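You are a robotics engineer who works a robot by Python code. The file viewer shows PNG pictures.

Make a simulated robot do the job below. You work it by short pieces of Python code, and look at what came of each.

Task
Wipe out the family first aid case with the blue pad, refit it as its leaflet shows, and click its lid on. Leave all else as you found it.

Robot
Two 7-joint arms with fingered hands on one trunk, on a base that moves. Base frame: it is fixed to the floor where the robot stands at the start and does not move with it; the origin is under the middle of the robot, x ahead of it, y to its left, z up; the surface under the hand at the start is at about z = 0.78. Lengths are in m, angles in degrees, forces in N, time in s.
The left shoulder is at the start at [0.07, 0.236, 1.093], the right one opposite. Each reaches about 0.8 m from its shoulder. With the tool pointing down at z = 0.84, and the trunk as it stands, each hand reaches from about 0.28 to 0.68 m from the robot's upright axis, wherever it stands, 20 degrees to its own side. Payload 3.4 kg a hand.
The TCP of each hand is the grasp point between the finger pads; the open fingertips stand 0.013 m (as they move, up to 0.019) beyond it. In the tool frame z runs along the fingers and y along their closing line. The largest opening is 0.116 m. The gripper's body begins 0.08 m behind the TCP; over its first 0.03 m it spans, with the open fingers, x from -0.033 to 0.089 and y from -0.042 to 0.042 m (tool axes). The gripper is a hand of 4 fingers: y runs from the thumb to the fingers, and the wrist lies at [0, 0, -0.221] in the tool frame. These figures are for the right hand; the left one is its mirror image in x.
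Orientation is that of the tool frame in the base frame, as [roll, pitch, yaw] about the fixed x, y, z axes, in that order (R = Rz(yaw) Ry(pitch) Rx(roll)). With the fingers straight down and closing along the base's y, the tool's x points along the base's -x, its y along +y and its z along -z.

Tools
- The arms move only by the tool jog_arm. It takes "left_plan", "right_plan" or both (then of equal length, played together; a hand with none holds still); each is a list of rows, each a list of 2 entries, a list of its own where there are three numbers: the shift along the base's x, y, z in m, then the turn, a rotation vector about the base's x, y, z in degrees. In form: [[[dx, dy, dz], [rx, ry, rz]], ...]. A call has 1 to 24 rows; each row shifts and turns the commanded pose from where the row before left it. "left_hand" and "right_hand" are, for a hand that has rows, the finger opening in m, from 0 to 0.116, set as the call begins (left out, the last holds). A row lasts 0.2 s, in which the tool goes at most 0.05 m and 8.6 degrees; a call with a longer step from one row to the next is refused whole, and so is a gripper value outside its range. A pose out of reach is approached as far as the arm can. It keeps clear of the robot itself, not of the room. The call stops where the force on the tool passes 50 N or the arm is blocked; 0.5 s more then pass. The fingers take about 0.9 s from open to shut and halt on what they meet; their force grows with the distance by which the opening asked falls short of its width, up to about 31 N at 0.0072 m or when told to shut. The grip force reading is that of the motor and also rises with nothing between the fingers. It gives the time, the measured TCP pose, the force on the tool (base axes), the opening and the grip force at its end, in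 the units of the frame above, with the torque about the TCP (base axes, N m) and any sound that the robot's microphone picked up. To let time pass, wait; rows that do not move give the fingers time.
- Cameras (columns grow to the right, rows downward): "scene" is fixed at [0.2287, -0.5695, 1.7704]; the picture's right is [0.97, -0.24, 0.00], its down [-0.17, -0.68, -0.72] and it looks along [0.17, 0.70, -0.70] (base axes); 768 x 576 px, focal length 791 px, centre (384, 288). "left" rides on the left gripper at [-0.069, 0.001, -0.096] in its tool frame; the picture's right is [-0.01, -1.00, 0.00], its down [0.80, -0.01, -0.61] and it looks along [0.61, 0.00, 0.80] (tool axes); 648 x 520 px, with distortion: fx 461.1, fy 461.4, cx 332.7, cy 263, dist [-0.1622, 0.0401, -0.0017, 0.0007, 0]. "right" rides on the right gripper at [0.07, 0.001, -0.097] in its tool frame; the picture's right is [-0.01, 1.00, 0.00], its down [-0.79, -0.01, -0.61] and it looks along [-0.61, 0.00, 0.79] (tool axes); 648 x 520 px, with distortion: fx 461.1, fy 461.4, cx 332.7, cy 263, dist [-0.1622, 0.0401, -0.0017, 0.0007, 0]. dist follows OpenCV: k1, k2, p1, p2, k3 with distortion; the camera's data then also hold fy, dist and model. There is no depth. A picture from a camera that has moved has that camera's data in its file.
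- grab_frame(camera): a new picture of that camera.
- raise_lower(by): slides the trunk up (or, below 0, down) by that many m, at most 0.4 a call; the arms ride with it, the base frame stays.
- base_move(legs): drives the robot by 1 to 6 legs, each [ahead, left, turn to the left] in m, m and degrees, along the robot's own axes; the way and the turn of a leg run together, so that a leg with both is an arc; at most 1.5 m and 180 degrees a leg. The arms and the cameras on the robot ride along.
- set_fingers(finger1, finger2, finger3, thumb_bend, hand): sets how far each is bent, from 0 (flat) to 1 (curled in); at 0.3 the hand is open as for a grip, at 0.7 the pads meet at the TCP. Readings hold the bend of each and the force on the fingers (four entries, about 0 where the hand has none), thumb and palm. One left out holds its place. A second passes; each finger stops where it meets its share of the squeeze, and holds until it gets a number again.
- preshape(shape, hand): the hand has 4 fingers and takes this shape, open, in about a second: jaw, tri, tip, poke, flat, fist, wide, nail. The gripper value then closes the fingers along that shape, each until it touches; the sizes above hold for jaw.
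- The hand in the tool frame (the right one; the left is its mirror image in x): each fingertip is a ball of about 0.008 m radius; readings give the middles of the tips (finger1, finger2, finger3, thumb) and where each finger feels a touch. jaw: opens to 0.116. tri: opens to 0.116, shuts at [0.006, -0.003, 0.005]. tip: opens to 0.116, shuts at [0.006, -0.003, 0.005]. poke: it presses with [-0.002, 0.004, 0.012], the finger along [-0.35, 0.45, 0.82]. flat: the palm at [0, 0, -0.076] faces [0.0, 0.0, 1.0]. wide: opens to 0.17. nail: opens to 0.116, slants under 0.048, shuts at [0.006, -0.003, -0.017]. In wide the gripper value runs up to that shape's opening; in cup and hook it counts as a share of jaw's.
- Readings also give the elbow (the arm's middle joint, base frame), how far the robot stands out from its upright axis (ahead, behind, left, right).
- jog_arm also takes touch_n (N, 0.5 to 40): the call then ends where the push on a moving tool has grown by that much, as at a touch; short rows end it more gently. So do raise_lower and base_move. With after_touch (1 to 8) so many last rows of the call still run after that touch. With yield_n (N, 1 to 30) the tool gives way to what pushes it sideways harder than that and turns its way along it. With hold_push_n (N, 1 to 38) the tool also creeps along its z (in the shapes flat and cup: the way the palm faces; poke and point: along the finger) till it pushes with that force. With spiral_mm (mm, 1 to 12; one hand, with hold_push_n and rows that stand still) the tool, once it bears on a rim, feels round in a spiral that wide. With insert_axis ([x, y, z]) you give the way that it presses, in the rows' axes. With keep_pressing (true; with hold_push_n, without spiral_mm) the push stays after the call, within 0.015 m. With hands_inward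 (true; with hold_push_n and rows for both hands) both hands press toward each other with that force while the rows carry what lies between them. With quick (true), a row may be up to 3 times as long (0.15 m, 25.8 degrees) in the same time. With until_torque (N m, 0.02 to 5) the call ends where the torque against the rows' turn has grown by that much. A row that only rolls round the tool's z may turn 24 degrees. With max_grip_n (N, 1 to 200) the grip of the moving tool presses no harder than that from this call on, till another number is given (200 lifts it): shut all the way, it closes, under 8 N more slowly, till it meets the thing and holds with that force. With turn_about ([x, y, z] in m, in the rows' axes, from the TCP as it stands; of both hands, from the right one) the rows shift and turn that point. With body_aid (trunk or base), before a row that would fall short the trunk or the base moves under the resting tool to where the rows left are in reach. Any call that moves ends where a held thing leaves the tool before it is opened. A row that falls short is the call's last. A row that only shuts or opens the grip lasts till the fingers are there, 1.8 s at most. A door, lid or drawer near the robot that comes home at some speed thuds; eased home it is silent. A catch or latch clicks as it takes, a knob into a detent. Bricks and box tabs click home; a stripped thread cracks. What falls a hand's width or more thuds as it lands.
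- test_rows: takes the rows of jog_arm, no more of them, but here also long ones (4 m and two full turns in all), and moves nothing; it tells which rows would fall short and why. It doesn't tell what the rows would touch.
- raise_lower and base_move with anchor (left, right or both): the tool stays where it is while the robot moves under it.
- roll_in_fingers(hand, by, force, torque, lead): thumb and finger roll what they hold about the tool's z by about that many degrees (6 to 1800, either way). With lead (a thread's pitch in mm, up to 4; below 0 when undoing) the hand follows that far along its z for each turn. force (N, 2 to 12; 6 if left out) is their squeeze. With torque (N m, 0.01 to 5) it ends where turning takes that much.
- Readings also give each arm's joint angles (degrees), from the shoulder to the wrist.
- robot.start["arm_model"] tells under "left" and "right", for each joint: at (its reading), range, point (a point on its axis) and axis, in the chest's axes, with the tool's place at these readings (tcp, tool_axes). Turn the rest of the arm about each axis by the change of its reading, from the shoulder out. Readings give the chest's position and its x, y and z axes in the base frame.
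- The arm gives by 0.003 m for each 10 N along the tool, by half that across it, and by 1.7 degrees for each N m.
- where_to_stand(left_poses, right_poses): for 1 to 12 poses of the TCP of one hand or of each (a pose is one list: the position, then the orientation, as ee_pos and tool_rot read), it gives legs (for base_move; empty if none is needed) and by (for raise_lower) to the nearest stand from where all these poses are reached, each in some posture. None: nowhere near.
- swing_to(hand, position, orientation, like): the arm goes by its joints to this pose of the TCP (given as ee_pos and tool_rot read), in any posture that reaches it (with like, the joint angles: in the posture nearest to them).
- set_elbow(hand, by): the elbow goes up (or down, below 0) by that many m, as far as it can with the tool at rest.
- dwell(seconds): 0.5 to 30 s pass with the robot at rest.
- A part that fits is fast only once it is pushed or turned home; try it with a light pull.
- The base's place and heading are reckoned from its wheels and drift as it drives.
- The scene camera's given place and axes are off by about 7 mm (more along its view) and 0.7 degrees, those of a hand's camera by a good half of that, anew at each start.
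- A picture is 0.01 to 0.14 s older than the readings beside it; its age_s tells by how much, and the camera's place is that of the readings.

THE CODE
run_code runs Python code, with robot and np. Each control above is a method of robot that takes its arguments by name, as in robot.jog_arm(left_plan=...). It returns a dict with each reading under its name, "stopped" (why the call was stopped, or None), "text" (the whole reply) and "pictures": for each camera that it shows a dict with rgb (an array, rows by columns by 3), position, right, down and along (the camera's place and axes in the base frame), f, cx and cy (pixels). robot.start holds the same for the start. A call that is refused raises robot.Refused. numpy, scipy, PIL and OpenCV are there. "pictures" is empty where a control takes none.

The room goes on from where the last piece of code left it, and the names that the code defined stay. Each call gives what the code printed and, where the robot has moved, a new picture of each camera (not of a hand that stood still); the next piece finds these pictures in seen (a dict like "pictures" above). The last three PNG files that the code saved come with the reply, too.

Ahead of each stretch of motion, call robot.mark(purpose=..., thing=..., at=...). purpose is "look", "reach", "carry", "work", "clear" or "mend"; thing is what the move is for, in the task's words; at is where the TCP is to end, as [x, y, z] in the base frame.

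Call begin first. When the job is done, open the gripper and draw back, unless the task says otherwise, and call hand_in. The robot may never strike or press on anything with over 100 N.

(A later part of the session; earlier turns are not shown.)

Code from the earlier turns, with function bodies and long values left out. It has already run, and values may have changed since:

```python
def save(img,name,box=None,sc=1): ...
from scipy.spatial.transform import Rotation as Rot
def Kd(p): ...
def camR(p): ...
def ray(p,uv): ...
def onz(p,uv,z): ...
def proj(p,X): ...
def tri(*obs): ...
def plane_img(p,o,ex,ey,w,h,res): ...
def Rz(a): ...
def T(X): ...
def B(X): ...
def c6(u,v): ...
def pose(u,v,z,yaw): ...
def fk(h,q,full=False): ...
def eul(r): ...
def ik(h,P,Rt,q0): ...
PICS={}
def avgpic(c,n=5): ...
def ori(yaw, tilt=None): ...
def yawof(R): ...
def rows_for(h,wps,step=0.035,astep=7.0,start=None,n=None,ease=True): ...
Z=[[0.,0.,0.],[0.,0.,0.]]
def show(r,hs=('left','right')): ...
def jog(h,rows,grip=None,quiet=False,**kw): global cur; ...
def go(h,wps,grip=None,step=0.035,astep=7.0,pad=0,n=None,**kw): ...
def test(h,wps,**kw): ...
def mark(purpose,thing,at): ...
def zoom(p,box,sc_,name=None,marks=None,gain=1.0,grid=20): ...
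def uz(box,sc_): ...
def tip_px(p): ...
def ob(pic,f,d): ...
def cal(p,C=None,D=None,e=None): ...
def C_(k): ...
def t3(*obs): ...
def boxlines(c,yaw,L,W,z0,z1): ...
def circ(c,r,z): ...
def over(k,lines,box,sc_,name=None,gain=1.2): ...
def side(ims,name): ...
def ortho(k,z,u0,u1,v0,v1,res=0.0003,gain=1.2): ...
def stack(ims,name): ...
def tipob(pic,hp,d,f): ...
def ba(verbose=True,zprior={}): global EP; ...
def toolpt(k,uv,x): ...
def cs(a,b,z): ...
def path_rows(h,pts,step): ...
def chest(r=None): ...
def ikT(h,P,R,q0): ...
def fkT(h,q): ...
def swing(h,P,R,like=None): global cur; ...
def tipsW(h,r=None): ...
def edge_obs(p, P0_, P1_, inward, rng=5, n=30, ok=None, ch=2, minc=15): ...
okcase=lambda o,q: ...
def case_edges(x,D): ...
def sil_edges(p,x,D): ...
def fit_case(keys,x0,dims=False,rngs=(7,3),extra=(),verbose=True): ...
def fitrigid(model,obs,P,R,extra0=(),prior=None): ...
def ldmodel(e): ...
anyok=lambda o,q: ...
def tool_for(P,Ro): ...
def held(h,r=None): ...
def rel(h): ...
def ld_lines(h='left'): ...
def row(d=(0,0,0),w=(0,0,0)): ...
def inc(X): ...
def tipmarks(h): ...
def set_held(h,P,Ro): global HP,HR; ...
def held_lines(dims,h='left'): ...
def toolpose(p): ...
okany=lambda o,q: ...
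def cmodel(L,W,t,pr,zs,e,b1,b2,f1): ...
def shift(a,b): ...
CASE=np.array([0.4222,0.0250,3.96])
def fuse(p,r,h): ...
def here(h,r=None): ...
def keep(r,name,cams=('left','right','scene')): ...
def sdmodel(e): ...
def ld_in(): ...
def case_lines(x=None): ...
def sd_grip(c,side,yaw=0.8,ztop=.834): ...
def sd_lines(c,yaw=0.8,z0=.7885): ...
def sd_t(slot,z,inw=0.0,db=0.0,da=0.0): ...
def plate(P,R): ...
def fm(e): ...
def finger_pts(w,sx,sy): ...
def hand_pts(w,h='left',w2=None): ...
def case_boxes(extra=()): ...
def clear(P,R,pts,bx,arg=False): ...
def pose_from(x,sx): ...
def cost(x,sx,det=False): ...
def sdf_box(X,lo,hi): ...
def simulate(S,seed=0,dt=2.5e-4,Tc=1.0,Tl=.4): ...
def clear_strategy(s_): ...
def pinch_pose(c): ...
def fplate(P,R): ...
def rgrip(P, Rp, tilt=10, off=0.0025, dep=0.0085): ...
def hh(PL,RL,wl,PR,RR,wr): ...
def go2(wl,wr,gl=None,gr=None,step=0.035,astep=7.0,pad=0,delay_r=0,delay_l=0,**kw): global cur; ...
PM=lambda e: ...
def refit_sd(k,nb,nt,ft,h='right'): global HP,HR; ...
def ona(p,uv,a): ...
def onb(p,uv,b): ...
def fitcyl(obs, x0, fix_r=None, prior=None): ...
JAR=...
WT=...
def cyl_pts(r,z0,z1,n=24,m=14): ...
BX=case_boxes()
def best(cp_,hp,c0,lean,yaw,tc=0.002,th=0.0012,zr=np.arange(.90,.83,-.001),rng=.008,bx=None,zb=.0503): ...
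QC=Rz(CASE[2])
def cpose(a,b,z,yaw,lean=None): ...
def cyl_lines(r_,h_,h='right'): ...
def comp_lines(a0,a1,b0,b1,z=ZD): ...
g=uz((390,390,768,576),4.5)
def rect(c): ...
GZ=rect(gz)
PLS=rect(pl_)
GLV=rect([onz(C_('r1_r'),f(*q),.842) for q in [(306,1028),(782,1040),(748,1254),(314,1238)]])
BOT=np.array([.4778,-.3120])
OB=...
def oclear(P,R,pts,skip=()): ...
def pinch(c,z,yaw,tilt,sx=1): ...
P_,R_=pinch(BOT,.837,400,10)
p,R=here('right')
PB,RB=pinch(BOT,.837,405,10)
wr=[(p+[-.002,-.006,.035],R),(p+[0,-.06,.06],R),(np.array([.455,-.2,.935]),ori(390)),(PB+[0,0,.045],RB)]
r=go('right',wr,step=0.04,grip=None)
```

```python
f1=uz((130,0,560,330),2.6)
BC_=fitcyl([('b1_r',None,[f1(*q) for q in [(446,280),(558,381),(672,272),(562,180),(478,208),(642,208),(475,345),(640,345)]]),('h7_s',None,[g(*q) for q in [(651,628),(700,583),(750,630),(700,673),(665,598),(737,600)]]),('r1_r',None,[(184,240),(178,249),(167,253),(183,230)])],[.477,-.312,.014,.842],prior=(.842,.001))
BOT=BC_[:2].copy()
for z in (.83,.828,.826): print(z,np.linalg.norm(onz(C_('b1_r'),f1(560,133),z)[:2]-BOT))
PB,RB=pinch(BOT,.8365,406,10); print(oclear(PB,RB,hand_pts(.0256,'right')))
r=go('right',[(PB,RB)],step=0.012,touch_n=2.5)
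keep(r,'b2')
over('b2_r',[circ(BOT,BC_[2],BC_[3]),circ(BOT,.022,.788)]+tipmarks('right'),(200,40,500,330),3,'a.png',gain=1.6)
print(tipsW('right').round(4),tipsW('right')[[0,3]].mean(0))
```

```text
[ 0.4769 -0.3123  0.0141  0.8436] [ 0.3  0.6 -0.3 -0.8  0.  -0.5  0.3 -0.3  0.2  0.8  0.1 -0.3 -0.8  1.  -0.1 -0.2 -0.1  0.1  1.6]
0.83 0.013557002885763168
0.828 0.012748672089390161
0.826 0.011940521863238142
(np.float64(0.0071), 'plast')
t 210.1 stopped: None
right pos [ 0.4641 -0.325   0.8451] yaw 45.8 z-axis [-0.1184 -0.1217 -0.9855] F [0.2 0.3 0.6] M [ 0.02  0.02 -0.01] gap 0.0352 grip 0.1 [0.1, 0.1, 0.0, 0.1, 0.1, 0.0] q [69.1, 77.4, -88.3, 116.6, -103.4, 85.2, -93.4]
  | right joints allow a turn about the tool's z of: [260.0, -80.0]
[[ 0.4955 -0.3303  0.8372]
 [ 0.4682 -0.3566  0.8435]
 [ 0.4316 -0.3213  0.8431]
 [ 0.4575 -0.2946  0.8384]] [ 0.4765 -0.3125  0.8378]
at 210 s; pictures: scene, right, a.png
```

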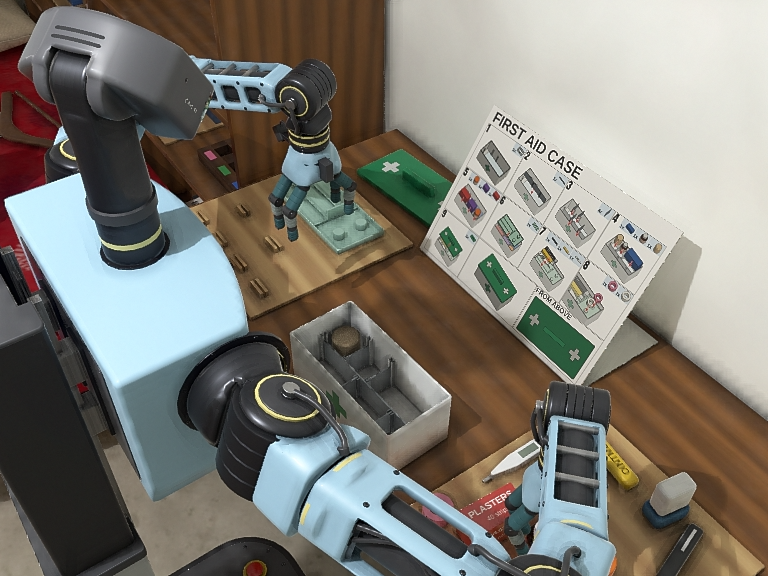

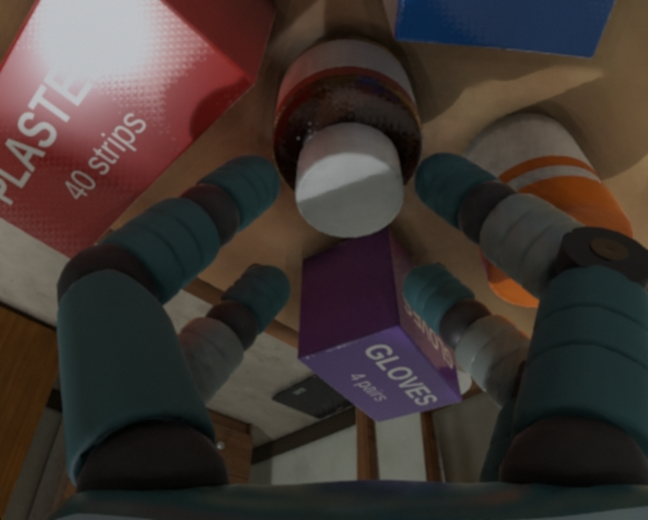

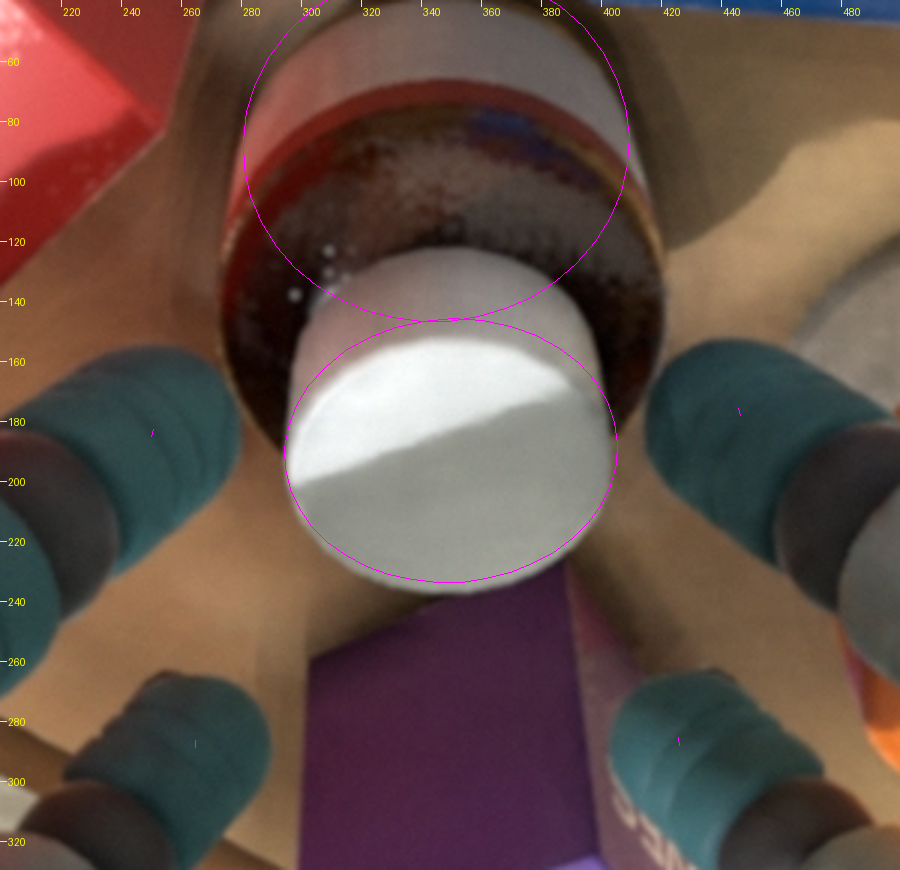

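```python
r=jog('right',[Z],grip=0.0,max_grip_n=18)
print(r['right_fingertips'],r['right_touch'])
keep(r,'b3')
over('b3_r',[circ(BOT,BC_[2],BC_[3]),circ(BOT,.022,.788)]+tipmarks('right'),(200,20,500,330),3,'a.png',gain=1.6)
```

```text
t 211.3 stopped: None
right pos [ 0.4642 -0.3251  0.8451] yaw 45.8 z-axis [-0.1181 -0.1217 -0.9855] F [ 0.2 -0.5  0.1] M [0.02 0.   0.  ] gap 0.0175 grip 0.1 [0.6, 0.0, 0.0, 0.1, 0.2, 0.0] q [69.1, 77.4, -88.3, 116.6, -103.4, 85.1, -93.4]
  | right joints allow a turn about the tool's z of: [260.0, -80.0]
[[0.0192, 0.0213, 0.0049], [-0.019, 0.0105, 0.0045], [-0.0193, -0.0083, 0.0049], [0.0192, -0.021, 0.0053]] [[0.0186, 0.0146, 0.0049], None, None, None]
at 211 s; pictures: scene, right, a.png
```

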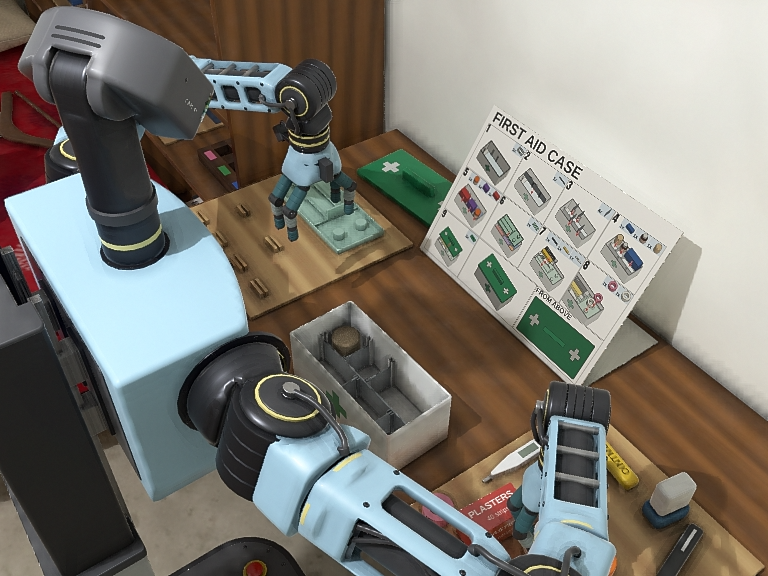

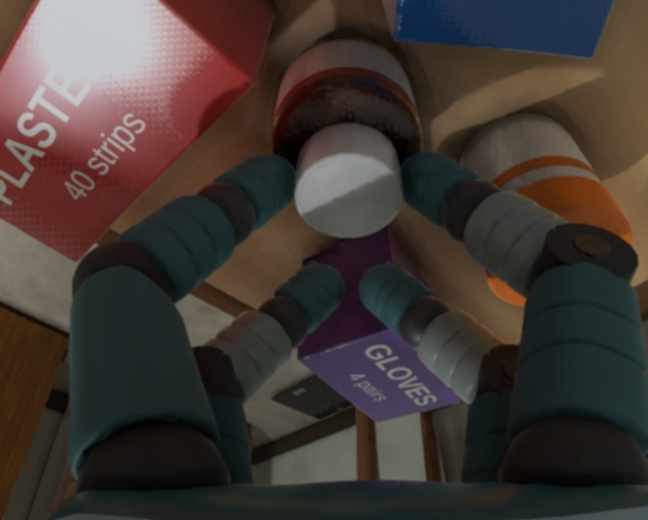

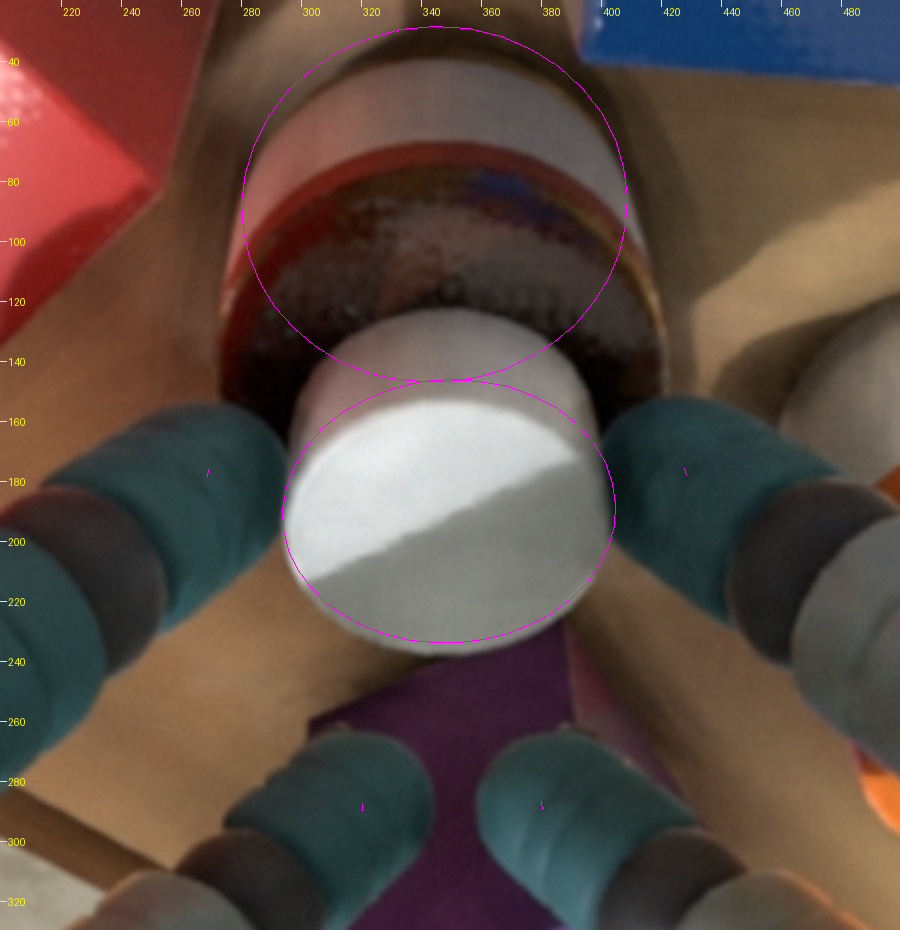

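```python
r=jog('right',[Z]*3)
if r['right_finger forces'][0]<6:
    r=jog('right',[Z]*2,max_grip_n=200)
print(r['right_fingertips'],r['right_touch'])
keep(r,'b3')
over('b3_r',[circ(BOT,BC_[2],BC_[3]),circ(BOT,.022,.788)]+tipmarks('right'),(200,20,500,330),3,'a.png',gain=1.6)
```

```text
t 212.2 stopped: None
right pos [ 0.4641 -0.3251  0.8447] yaw 45.8 z-axis [-0.1184 -0.1218 -0.9855] F [-0.4  0.6 -0.3] M [0.01 0.02 0.  ] gap 0.0159 grip 17.8 [16.6, 0.1, 0.1, 0.1, 16.7, 0.1] q [69.1, 77.4, -88.3, 116.6, -103.4, 85.1, -93.4]
  | right joints allow a turn about the tool's z of: [260.0, -80.0]
[[0.0186, 0.0177, 0.004], [-0.019, 0.0065, 0.0042], [-0.0193, -0.0035, 0.004], [0.0193, -0.0197, 0.0036]] [[0.0194, 0.0135, 0.0042], None, None, [0.0181, -0.0139, 0.0044]]
at 212 s; pictures: scene, a.png
```

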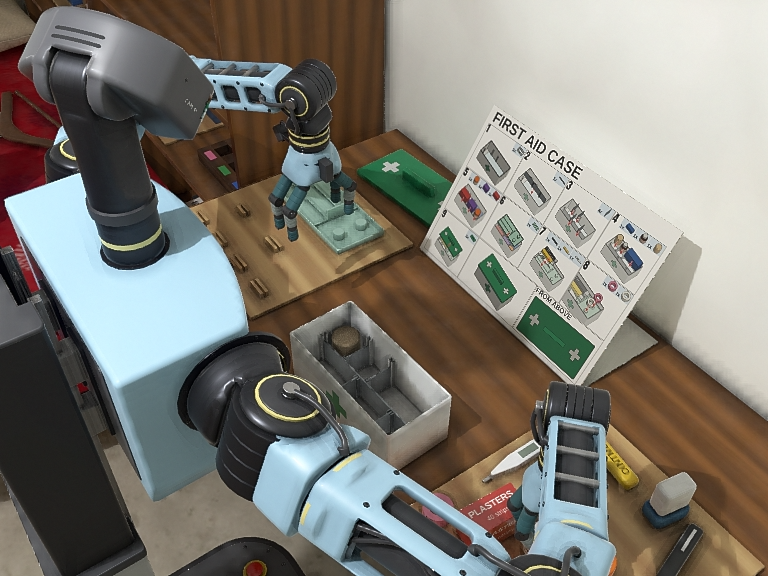

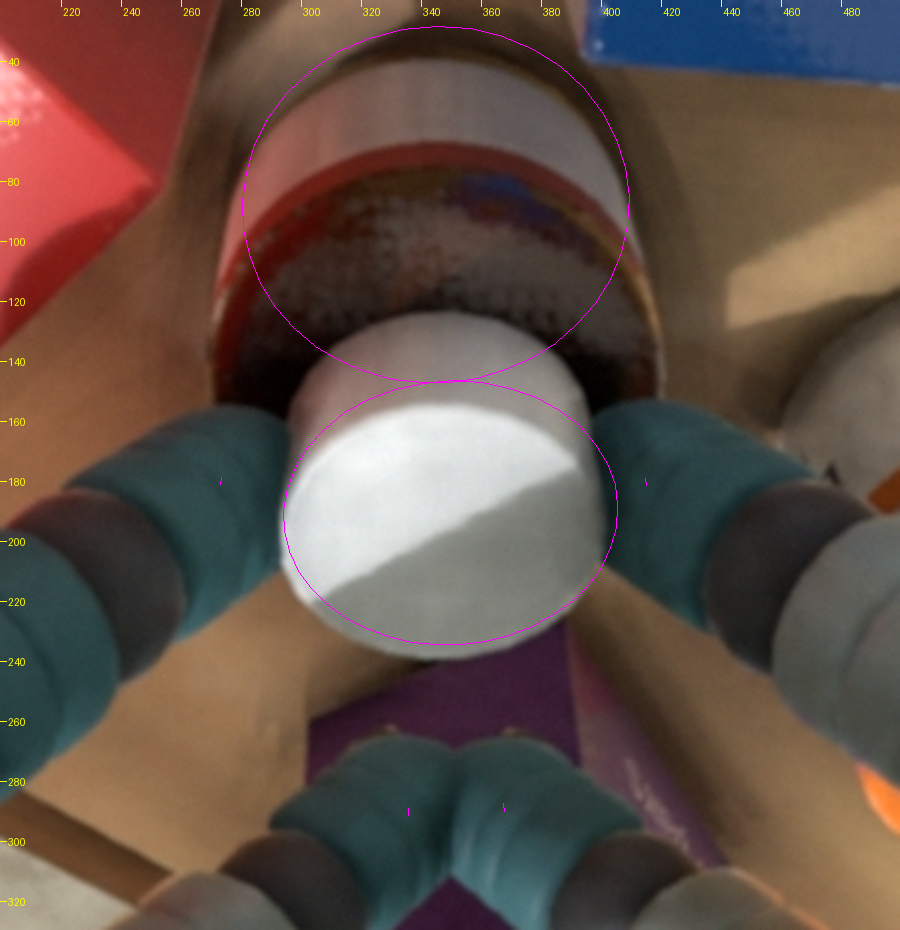

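```python
f3=uz((200,20,500,330),3)
B2=fitcyl([('b3_r',None,[f3(*q) for q in [(280,545),(445,660),(609,535),(445,403),(325,450),(570,455),(325,615),(570,615)]])],[.477,-.312,.014,.844],prior=(.8442,.0002))
for z in (.82,.817,.814): print(z,[np.linalg.norm(onz(C_('b3_r'),f3(*q),z)[:2]-B2[:2]).round(4) for q in [(213,380),(663,370),(440,165)]])
print(np.linalg.norm(onz(C_('b3_r'),f3(440,50),.789)[:2]-B2[:2]))
p,R=here('right')
set_held('right',np.r_[B2[:2],.8442],Rz(46))
Pe,Re=tool_for(cs(.0284,.0360,.8442+.0035),QC)
print(Pe,Re.round(2))
mark('carry','bottle',Pe)
Ph=Pe+[0,0,.104]
wr=[(p+[0,0,.06],R),(p+[-.005,.035,.108],R),(np.array([.44,-.10,.958]),Rz(15)@Re),(Ph,Re)]
r=go('right',wr,step=0.035)
keep(r,'b4'); rel('right'); print(r['right_touch'])
def bot_lines():
    P,R=held('right'); return [P+circ((0,0),r_,z)@R.T for r_,z in ((.0141,0),(.0222,-.027),(.0222,-.056))]
over('b4_r',bot_lines()+case_lines()+comp_lines(.0015,.0553,.009,.0627),(100,0,600,380),2,'a.png',gain=1.6)
over('b4_l',bot_lines()+case_lines(),(150,240,400,480),4,'c.png',gain=1.3)
```

```text
[ 0.4755 -0.3131  0.0138  0.8442] [ 0.3  0.1  0.1  0.2 -0.  -0.4 -0.4  0.2  0. ]
0.82 [np.float64(0.022), np.float64(0.0218), np.float64(0.0226)]
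0.817 [np.float64(0.0225), np.float64(0.0224), np.float64(0.0212)]
0.814 [np.float64(0.0231), np.float64(0.0232), np.float64(0.0199)]
0.02142715174577722
[0.4315 0.0616 0.8482] [[ 0.98  0.07 -0.17]
 [ 0.06 -1.   -0.01]
 [-0.17  0.   -0.99]]
t 215.6 stopped: None
right pos [0.4317 0.0614 0.9529] yaw 4.0 z-axis [-0.171  -0.0205 -0.9851] F [-0.1  0.5 -1. ] M [-0.04  0.04  0.01] gap 0.0158 grip 18.0 [16.5, 0.1, 0.1, 0.0, 16.6, 0.0] q [85.2, 12.3, -85.7, 101.0, -84.3, 95.1, -3.3]
  | right joints allow a turn about the tool's z of: [180.0, -160.0]
held in case axes [0.0286 0.0359 0.9524] [-0.48  0.13  0.32]
[[0.0185, 0.0132, 0.0035], None, None, [0.0181, -0.0134, 0.0039]]
at 216 s; pictures: scene, right, a.png, c.png
```

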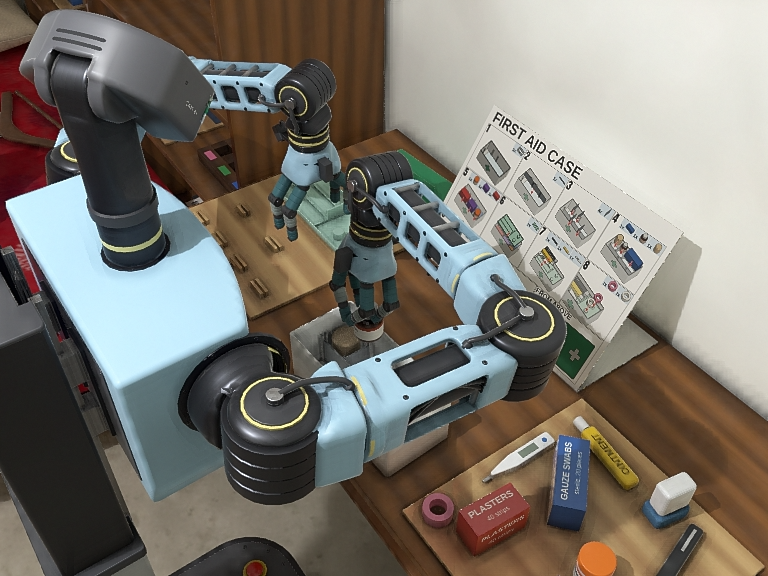

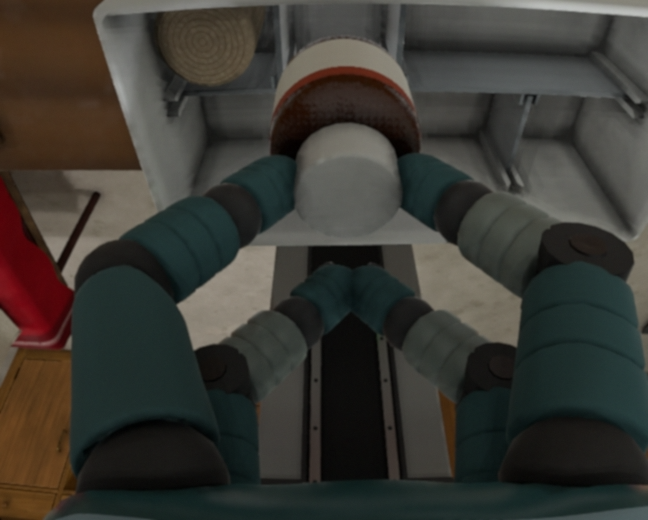

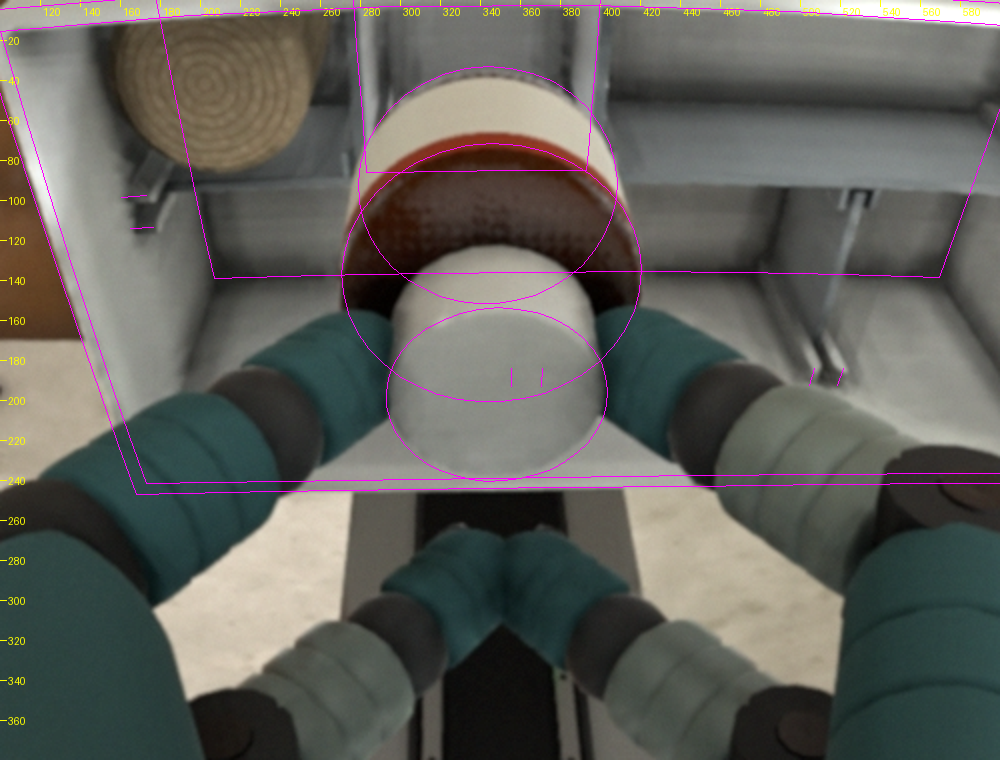

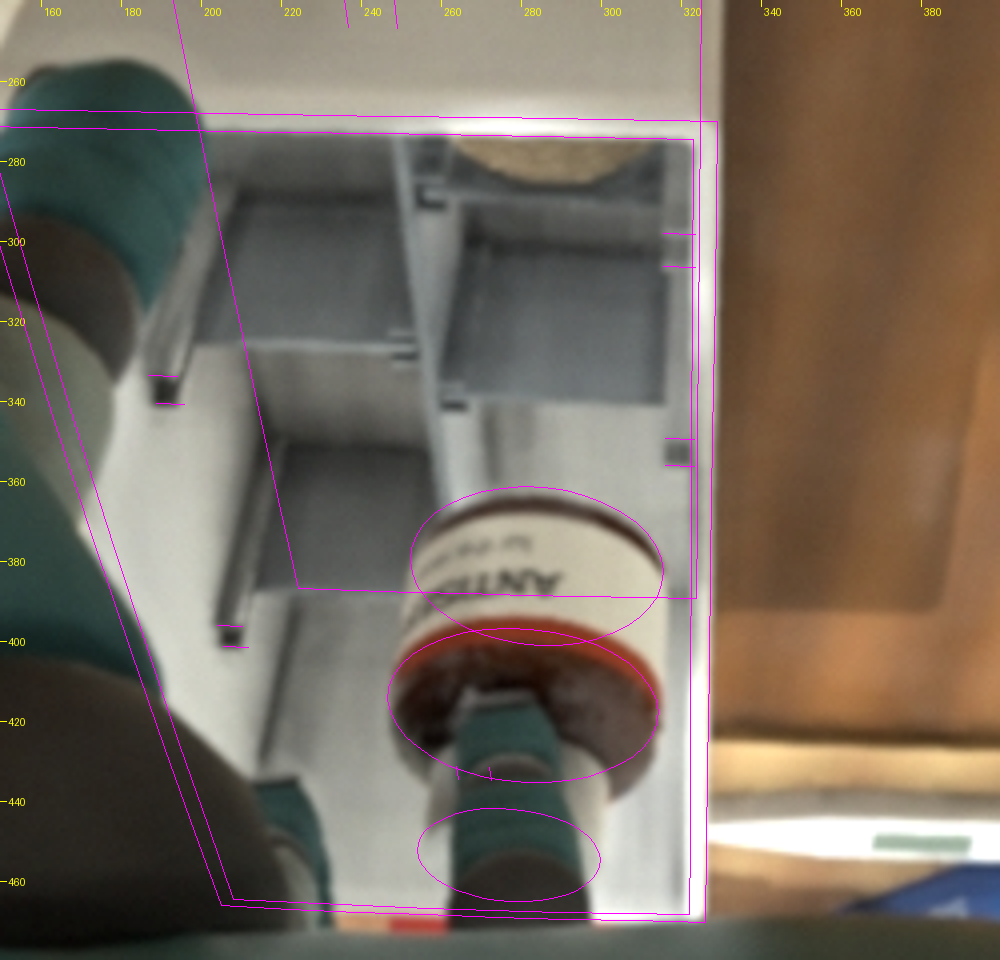

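```python
Pe,Re=tool_for(cs(.0280,.0358,.8442+.0022),QC)
r=go('right',[(Pe+[0,0,.05],Re)],step=0.025)
r=go('right',[(Pe,Re)],step=0.012,touch_n=2.5)
rel('right'); print(np.array([inc(x) for x in tipsW('right')]).round(4))
keep(r,'b5')
if not r['stopped']:
    mark('clear','bottle',here('right')[0]+[0,0,.09])
    r=jog('right',[Z]*3,grip=0.033)
    keep(r,'b6')
```

```text
t 217.4 stopped: None
right pos [0.4321 0.0623 0.896 ] yaw 3.6 z-axis [-0.1657 -0.0072 -0.9861] F [-0.4  0.7  0. ] M [ 0.    0.01 -0.05] gap 0.0158 grip 18.2 [16.6, 0.0, 0.0, 0.0, 16.5, 0.0] q [80.3, 12.9, -90.8, 100.5, -90.5, 89.3, -4.4]
  | right joints allow a turn about the tool's z of: [170.0, -160.0]
t 219.8 stopped: None
right pos [0.431  0.0609 0.8482] yaw 3.7 z-axis [-0.1678 -0.0094 -0.9858] F [-0.  -0.1 -1. ] M [ 0.    0.03 -0.01] gap 0.0158 grip 17.5 [16.5, 0.0, 0.1, 0.0, 16.6, 0.0] q [76.1, 12.4, -95.0, 97.9, -95.0, 84.9, -6.1]
  | right joints allow a turn about the tool's z of: [180.0, -160.0]
held in case axes [0.0278 0.0353 0.8477] [ 0.08 -0.1  -0.13]
[[ 0.0288  0.0174  0.8413]
 [-0.0082  0.0288  0.8474]
 [-0.0084  0.0388  0.8476]
 [ 0.0298  0.0548  0.8416]]
t 221.2 stopped: None
right pos [0.4308 0.061  0.8483] yaw 3.7 z-axis [-0.1675 -0.0091 -0.9858] F [ 0.2 -0.5 -0.5] M [0.03 0.04 0.  ] gap 0.0347 grip 0.0 [0.1, 0.0, 0.1, 0.0, 0.0, 0.0] q [76.1, 12.5, -95.0, 98.0, -95.1, 84.9, -6.1]
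  | right joints allow a turn about the tool's z of: [180.0, -160.0]
at 221 s; pictures: scene, right
```

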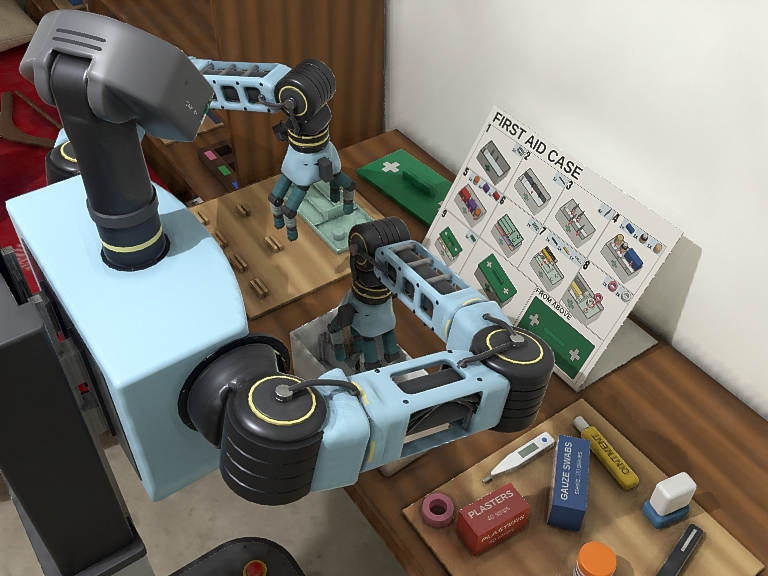

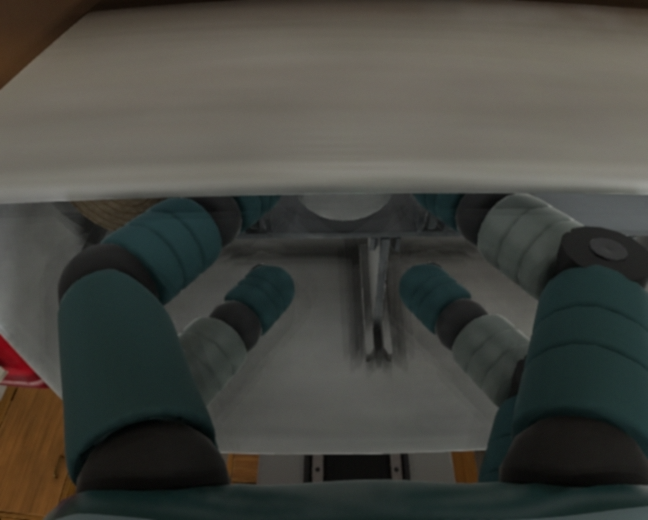

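```python
p,R=here('right')
G=np.r_[GZ[:2],.8415]
mark('reach','gauze box',G)
wr=[(p+[0.002,0,.05],R),(p+[0.015,-.04,.075],R),(np.array([.54,-.21,.915]),ori(395)),(G+[0,0,.035],ori(402.5))]
rows=rows_for('right',wr,step=0.04)
r=jog('right',rows[:2],quiet=True); keep(r,'b7')
r=go('right',wr[1:]+[(G,ori(402.5))],grip=0.062,step=0.035)
keep(r,'g1')
bl=lambda x:boxlines(x,x[2],x[3],x[4],.788,.842)
over('g1_r',bl(GZ)+tipmarks('right'),(100,0,600,480),2,'a.png',gain=1.4)
zoom(PICS['b7_r'],(100,0,600,380),2,'b.png',gain=1.6)
```

```text
t 225.9 stopped: None
right pos [ 0.5683 -0.2659  0.8404] yaw 42.5 z-axis [-0.0003  0.0017 -1.    ] F [-0.7 -0.4 -0.6] M [-0.01 -0.01 -0.02] gap 0.0607 grip 0.0 [0.1, 0.1, 0.0, 0.1, 0.0, 0.0] q [74.7, 61.0, -90.7, 98.6, -99.6, 77.1, -92.2]
  | right joints allow a turn about the tool's z of: [260.0, -80.0]
at 226 s; pictures: scene, right, a.png, b.png
```

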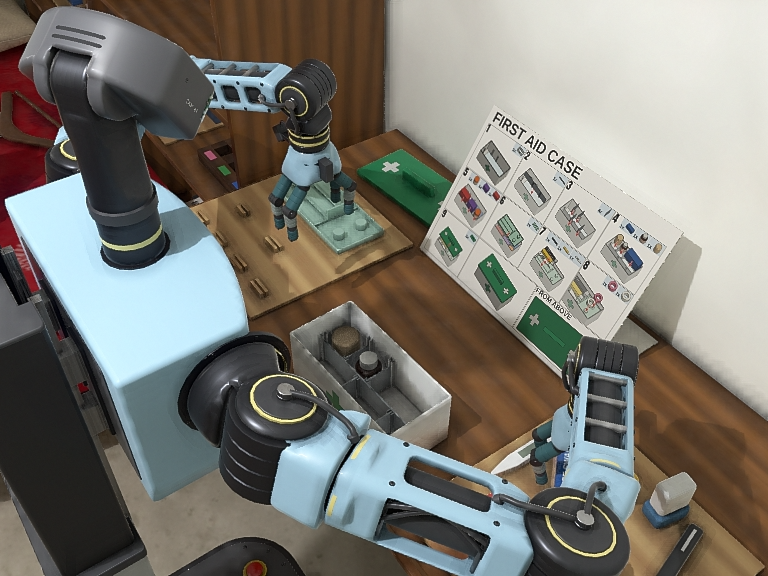

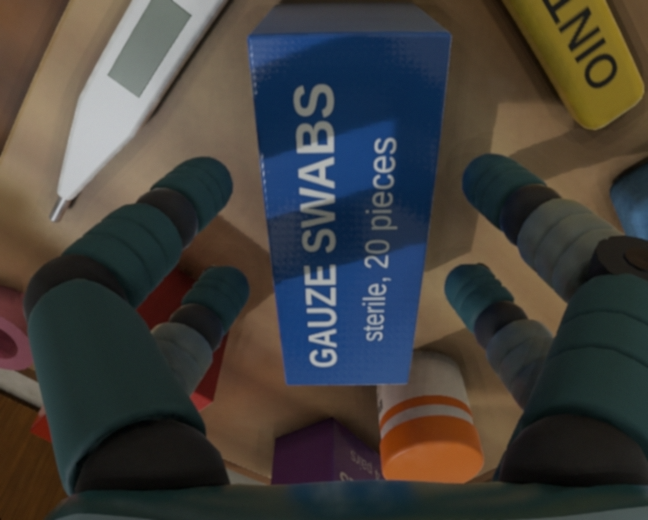

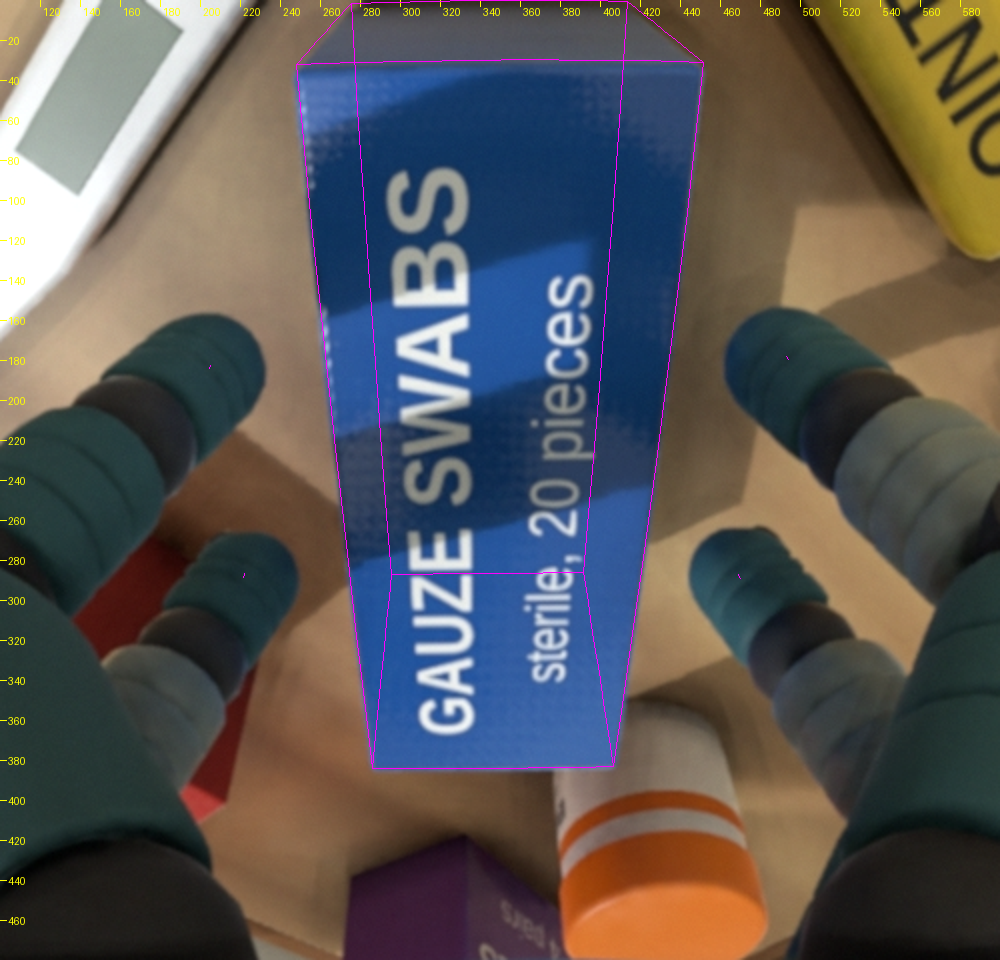

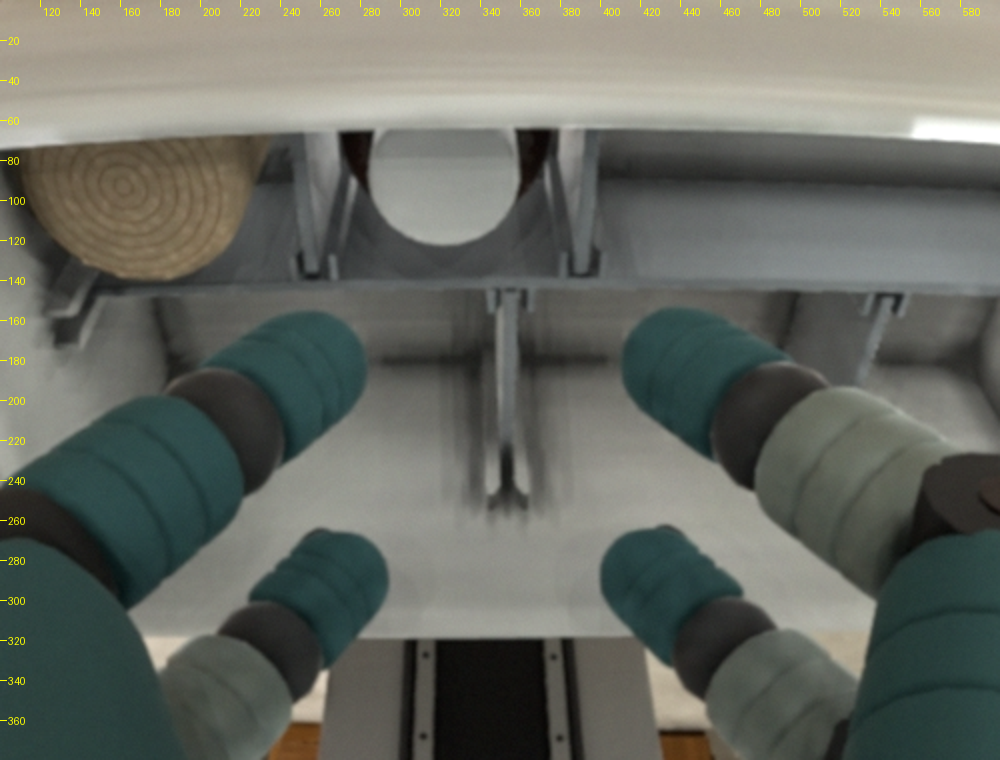

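```python
r=jog('right',[Z]*2,grip=0.0,max_grip_n=18)
if min(np.array(r['right_finger forces'])[[0,1,2,4]])<5: r=jog('right',[Z]*2)
print(r['right_touch'],r['right_fingertips'])
set_held('right',np.r_[GZ[:2],.842],Rz(GZ[2]))
p,R=here('right')
GD=(.1155,.043,.054)
Pe,Re=tool_for(cs(.030,-.0585,.895),Rz(CASE[2]-90))
mark('carry','gauze box',Pe)
wr=[(p+[0,0,.06],R),(p+[-.015,.025,.105],Rz(-25)@R),(Pe+[0.01,-.015,.056],Rz(8)@Re),(Pe+[0,0,.048],Re)]
r=go('right',wr,step=0.035,astep=8)
keep(r,'g2'); rel('right'); print(r['right_touch'])
over('g2_r',held_lines(GD,'right')+case_lines()+comp_lines(.0015,.0553,-.12,.006),(100,0,600,480),2,'a.png',gain=1.4)
over('g2_l',held_lines(GD,'right')+case_lines(),(150,240,400,480),4,'c.png',gain=1.3)
over('g2_s',held_lines(GD,'right')+case_lines(),(280,270,480,480),4,'b.png',gain=1.1)
```

```text
t 227.7 stopped: None
right pos [ 0.5687 -0.2655  0.8393] yaw 42.5 z-axis [-0.0012  0.0003 -1.    ] F [-0.4  0.3  0.7] M [-0.01  0.   -0.01] gap 0.0371 grip 17.9 [15.8, 15.1, 14.3, 0.0, 16.6, 0.1] q [74.6, 60.8, -90.7, 98.6, -99.7, 77.1, -92.0]
  | right joints allow a turn about the tool's z of: [260.0, -80.0]
[[0.0193, 0.0219, 0.0037], [-0.0194, 0.0218, 0.0044], [-0.0192, -0.0204, 0.0036], [0.0191, -0.0192, 0.0046]] [[0.0189, 0.0271, 0.0047], [-0.0189, 0.0269, 0.0036], [-0.0187, -0.0248, 0.0038], [0.0189, -0.0241, 0.0045]]
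t 233.2 stopped: None
right pos [ 0.4559 -0.0335  0.9417] yaw 273.8 z-axis [ 0.0004 -0.003  -1.    ] F [ 0.9 -0.5 -0.5] M [-0.01 -0.03  0.  ] gap 0.0372 grip 17.7 [16.2, 14.9, 15.0, 0.1, 16.2, 0.0] q [83.5, 33.4, -86.9, 119.6, -95.1, 92.4, 83.7]
  | right joints allow a turn about the tool's z of: [90.0, -250.0]
held in case axes [ 0.0296 -0.0596  0.9444] [ -0.05  -0.21 -90.17]
[[0.0192, 0.0204, 0.0043], [-0.0192, 0.0211, 0.0039], [-0.0196, -0.0197, 0.0029], [0.0193, -0.0187, 0.0038]]
at 233 s; pictures: scene, right, a.png, c.png, b.png
```

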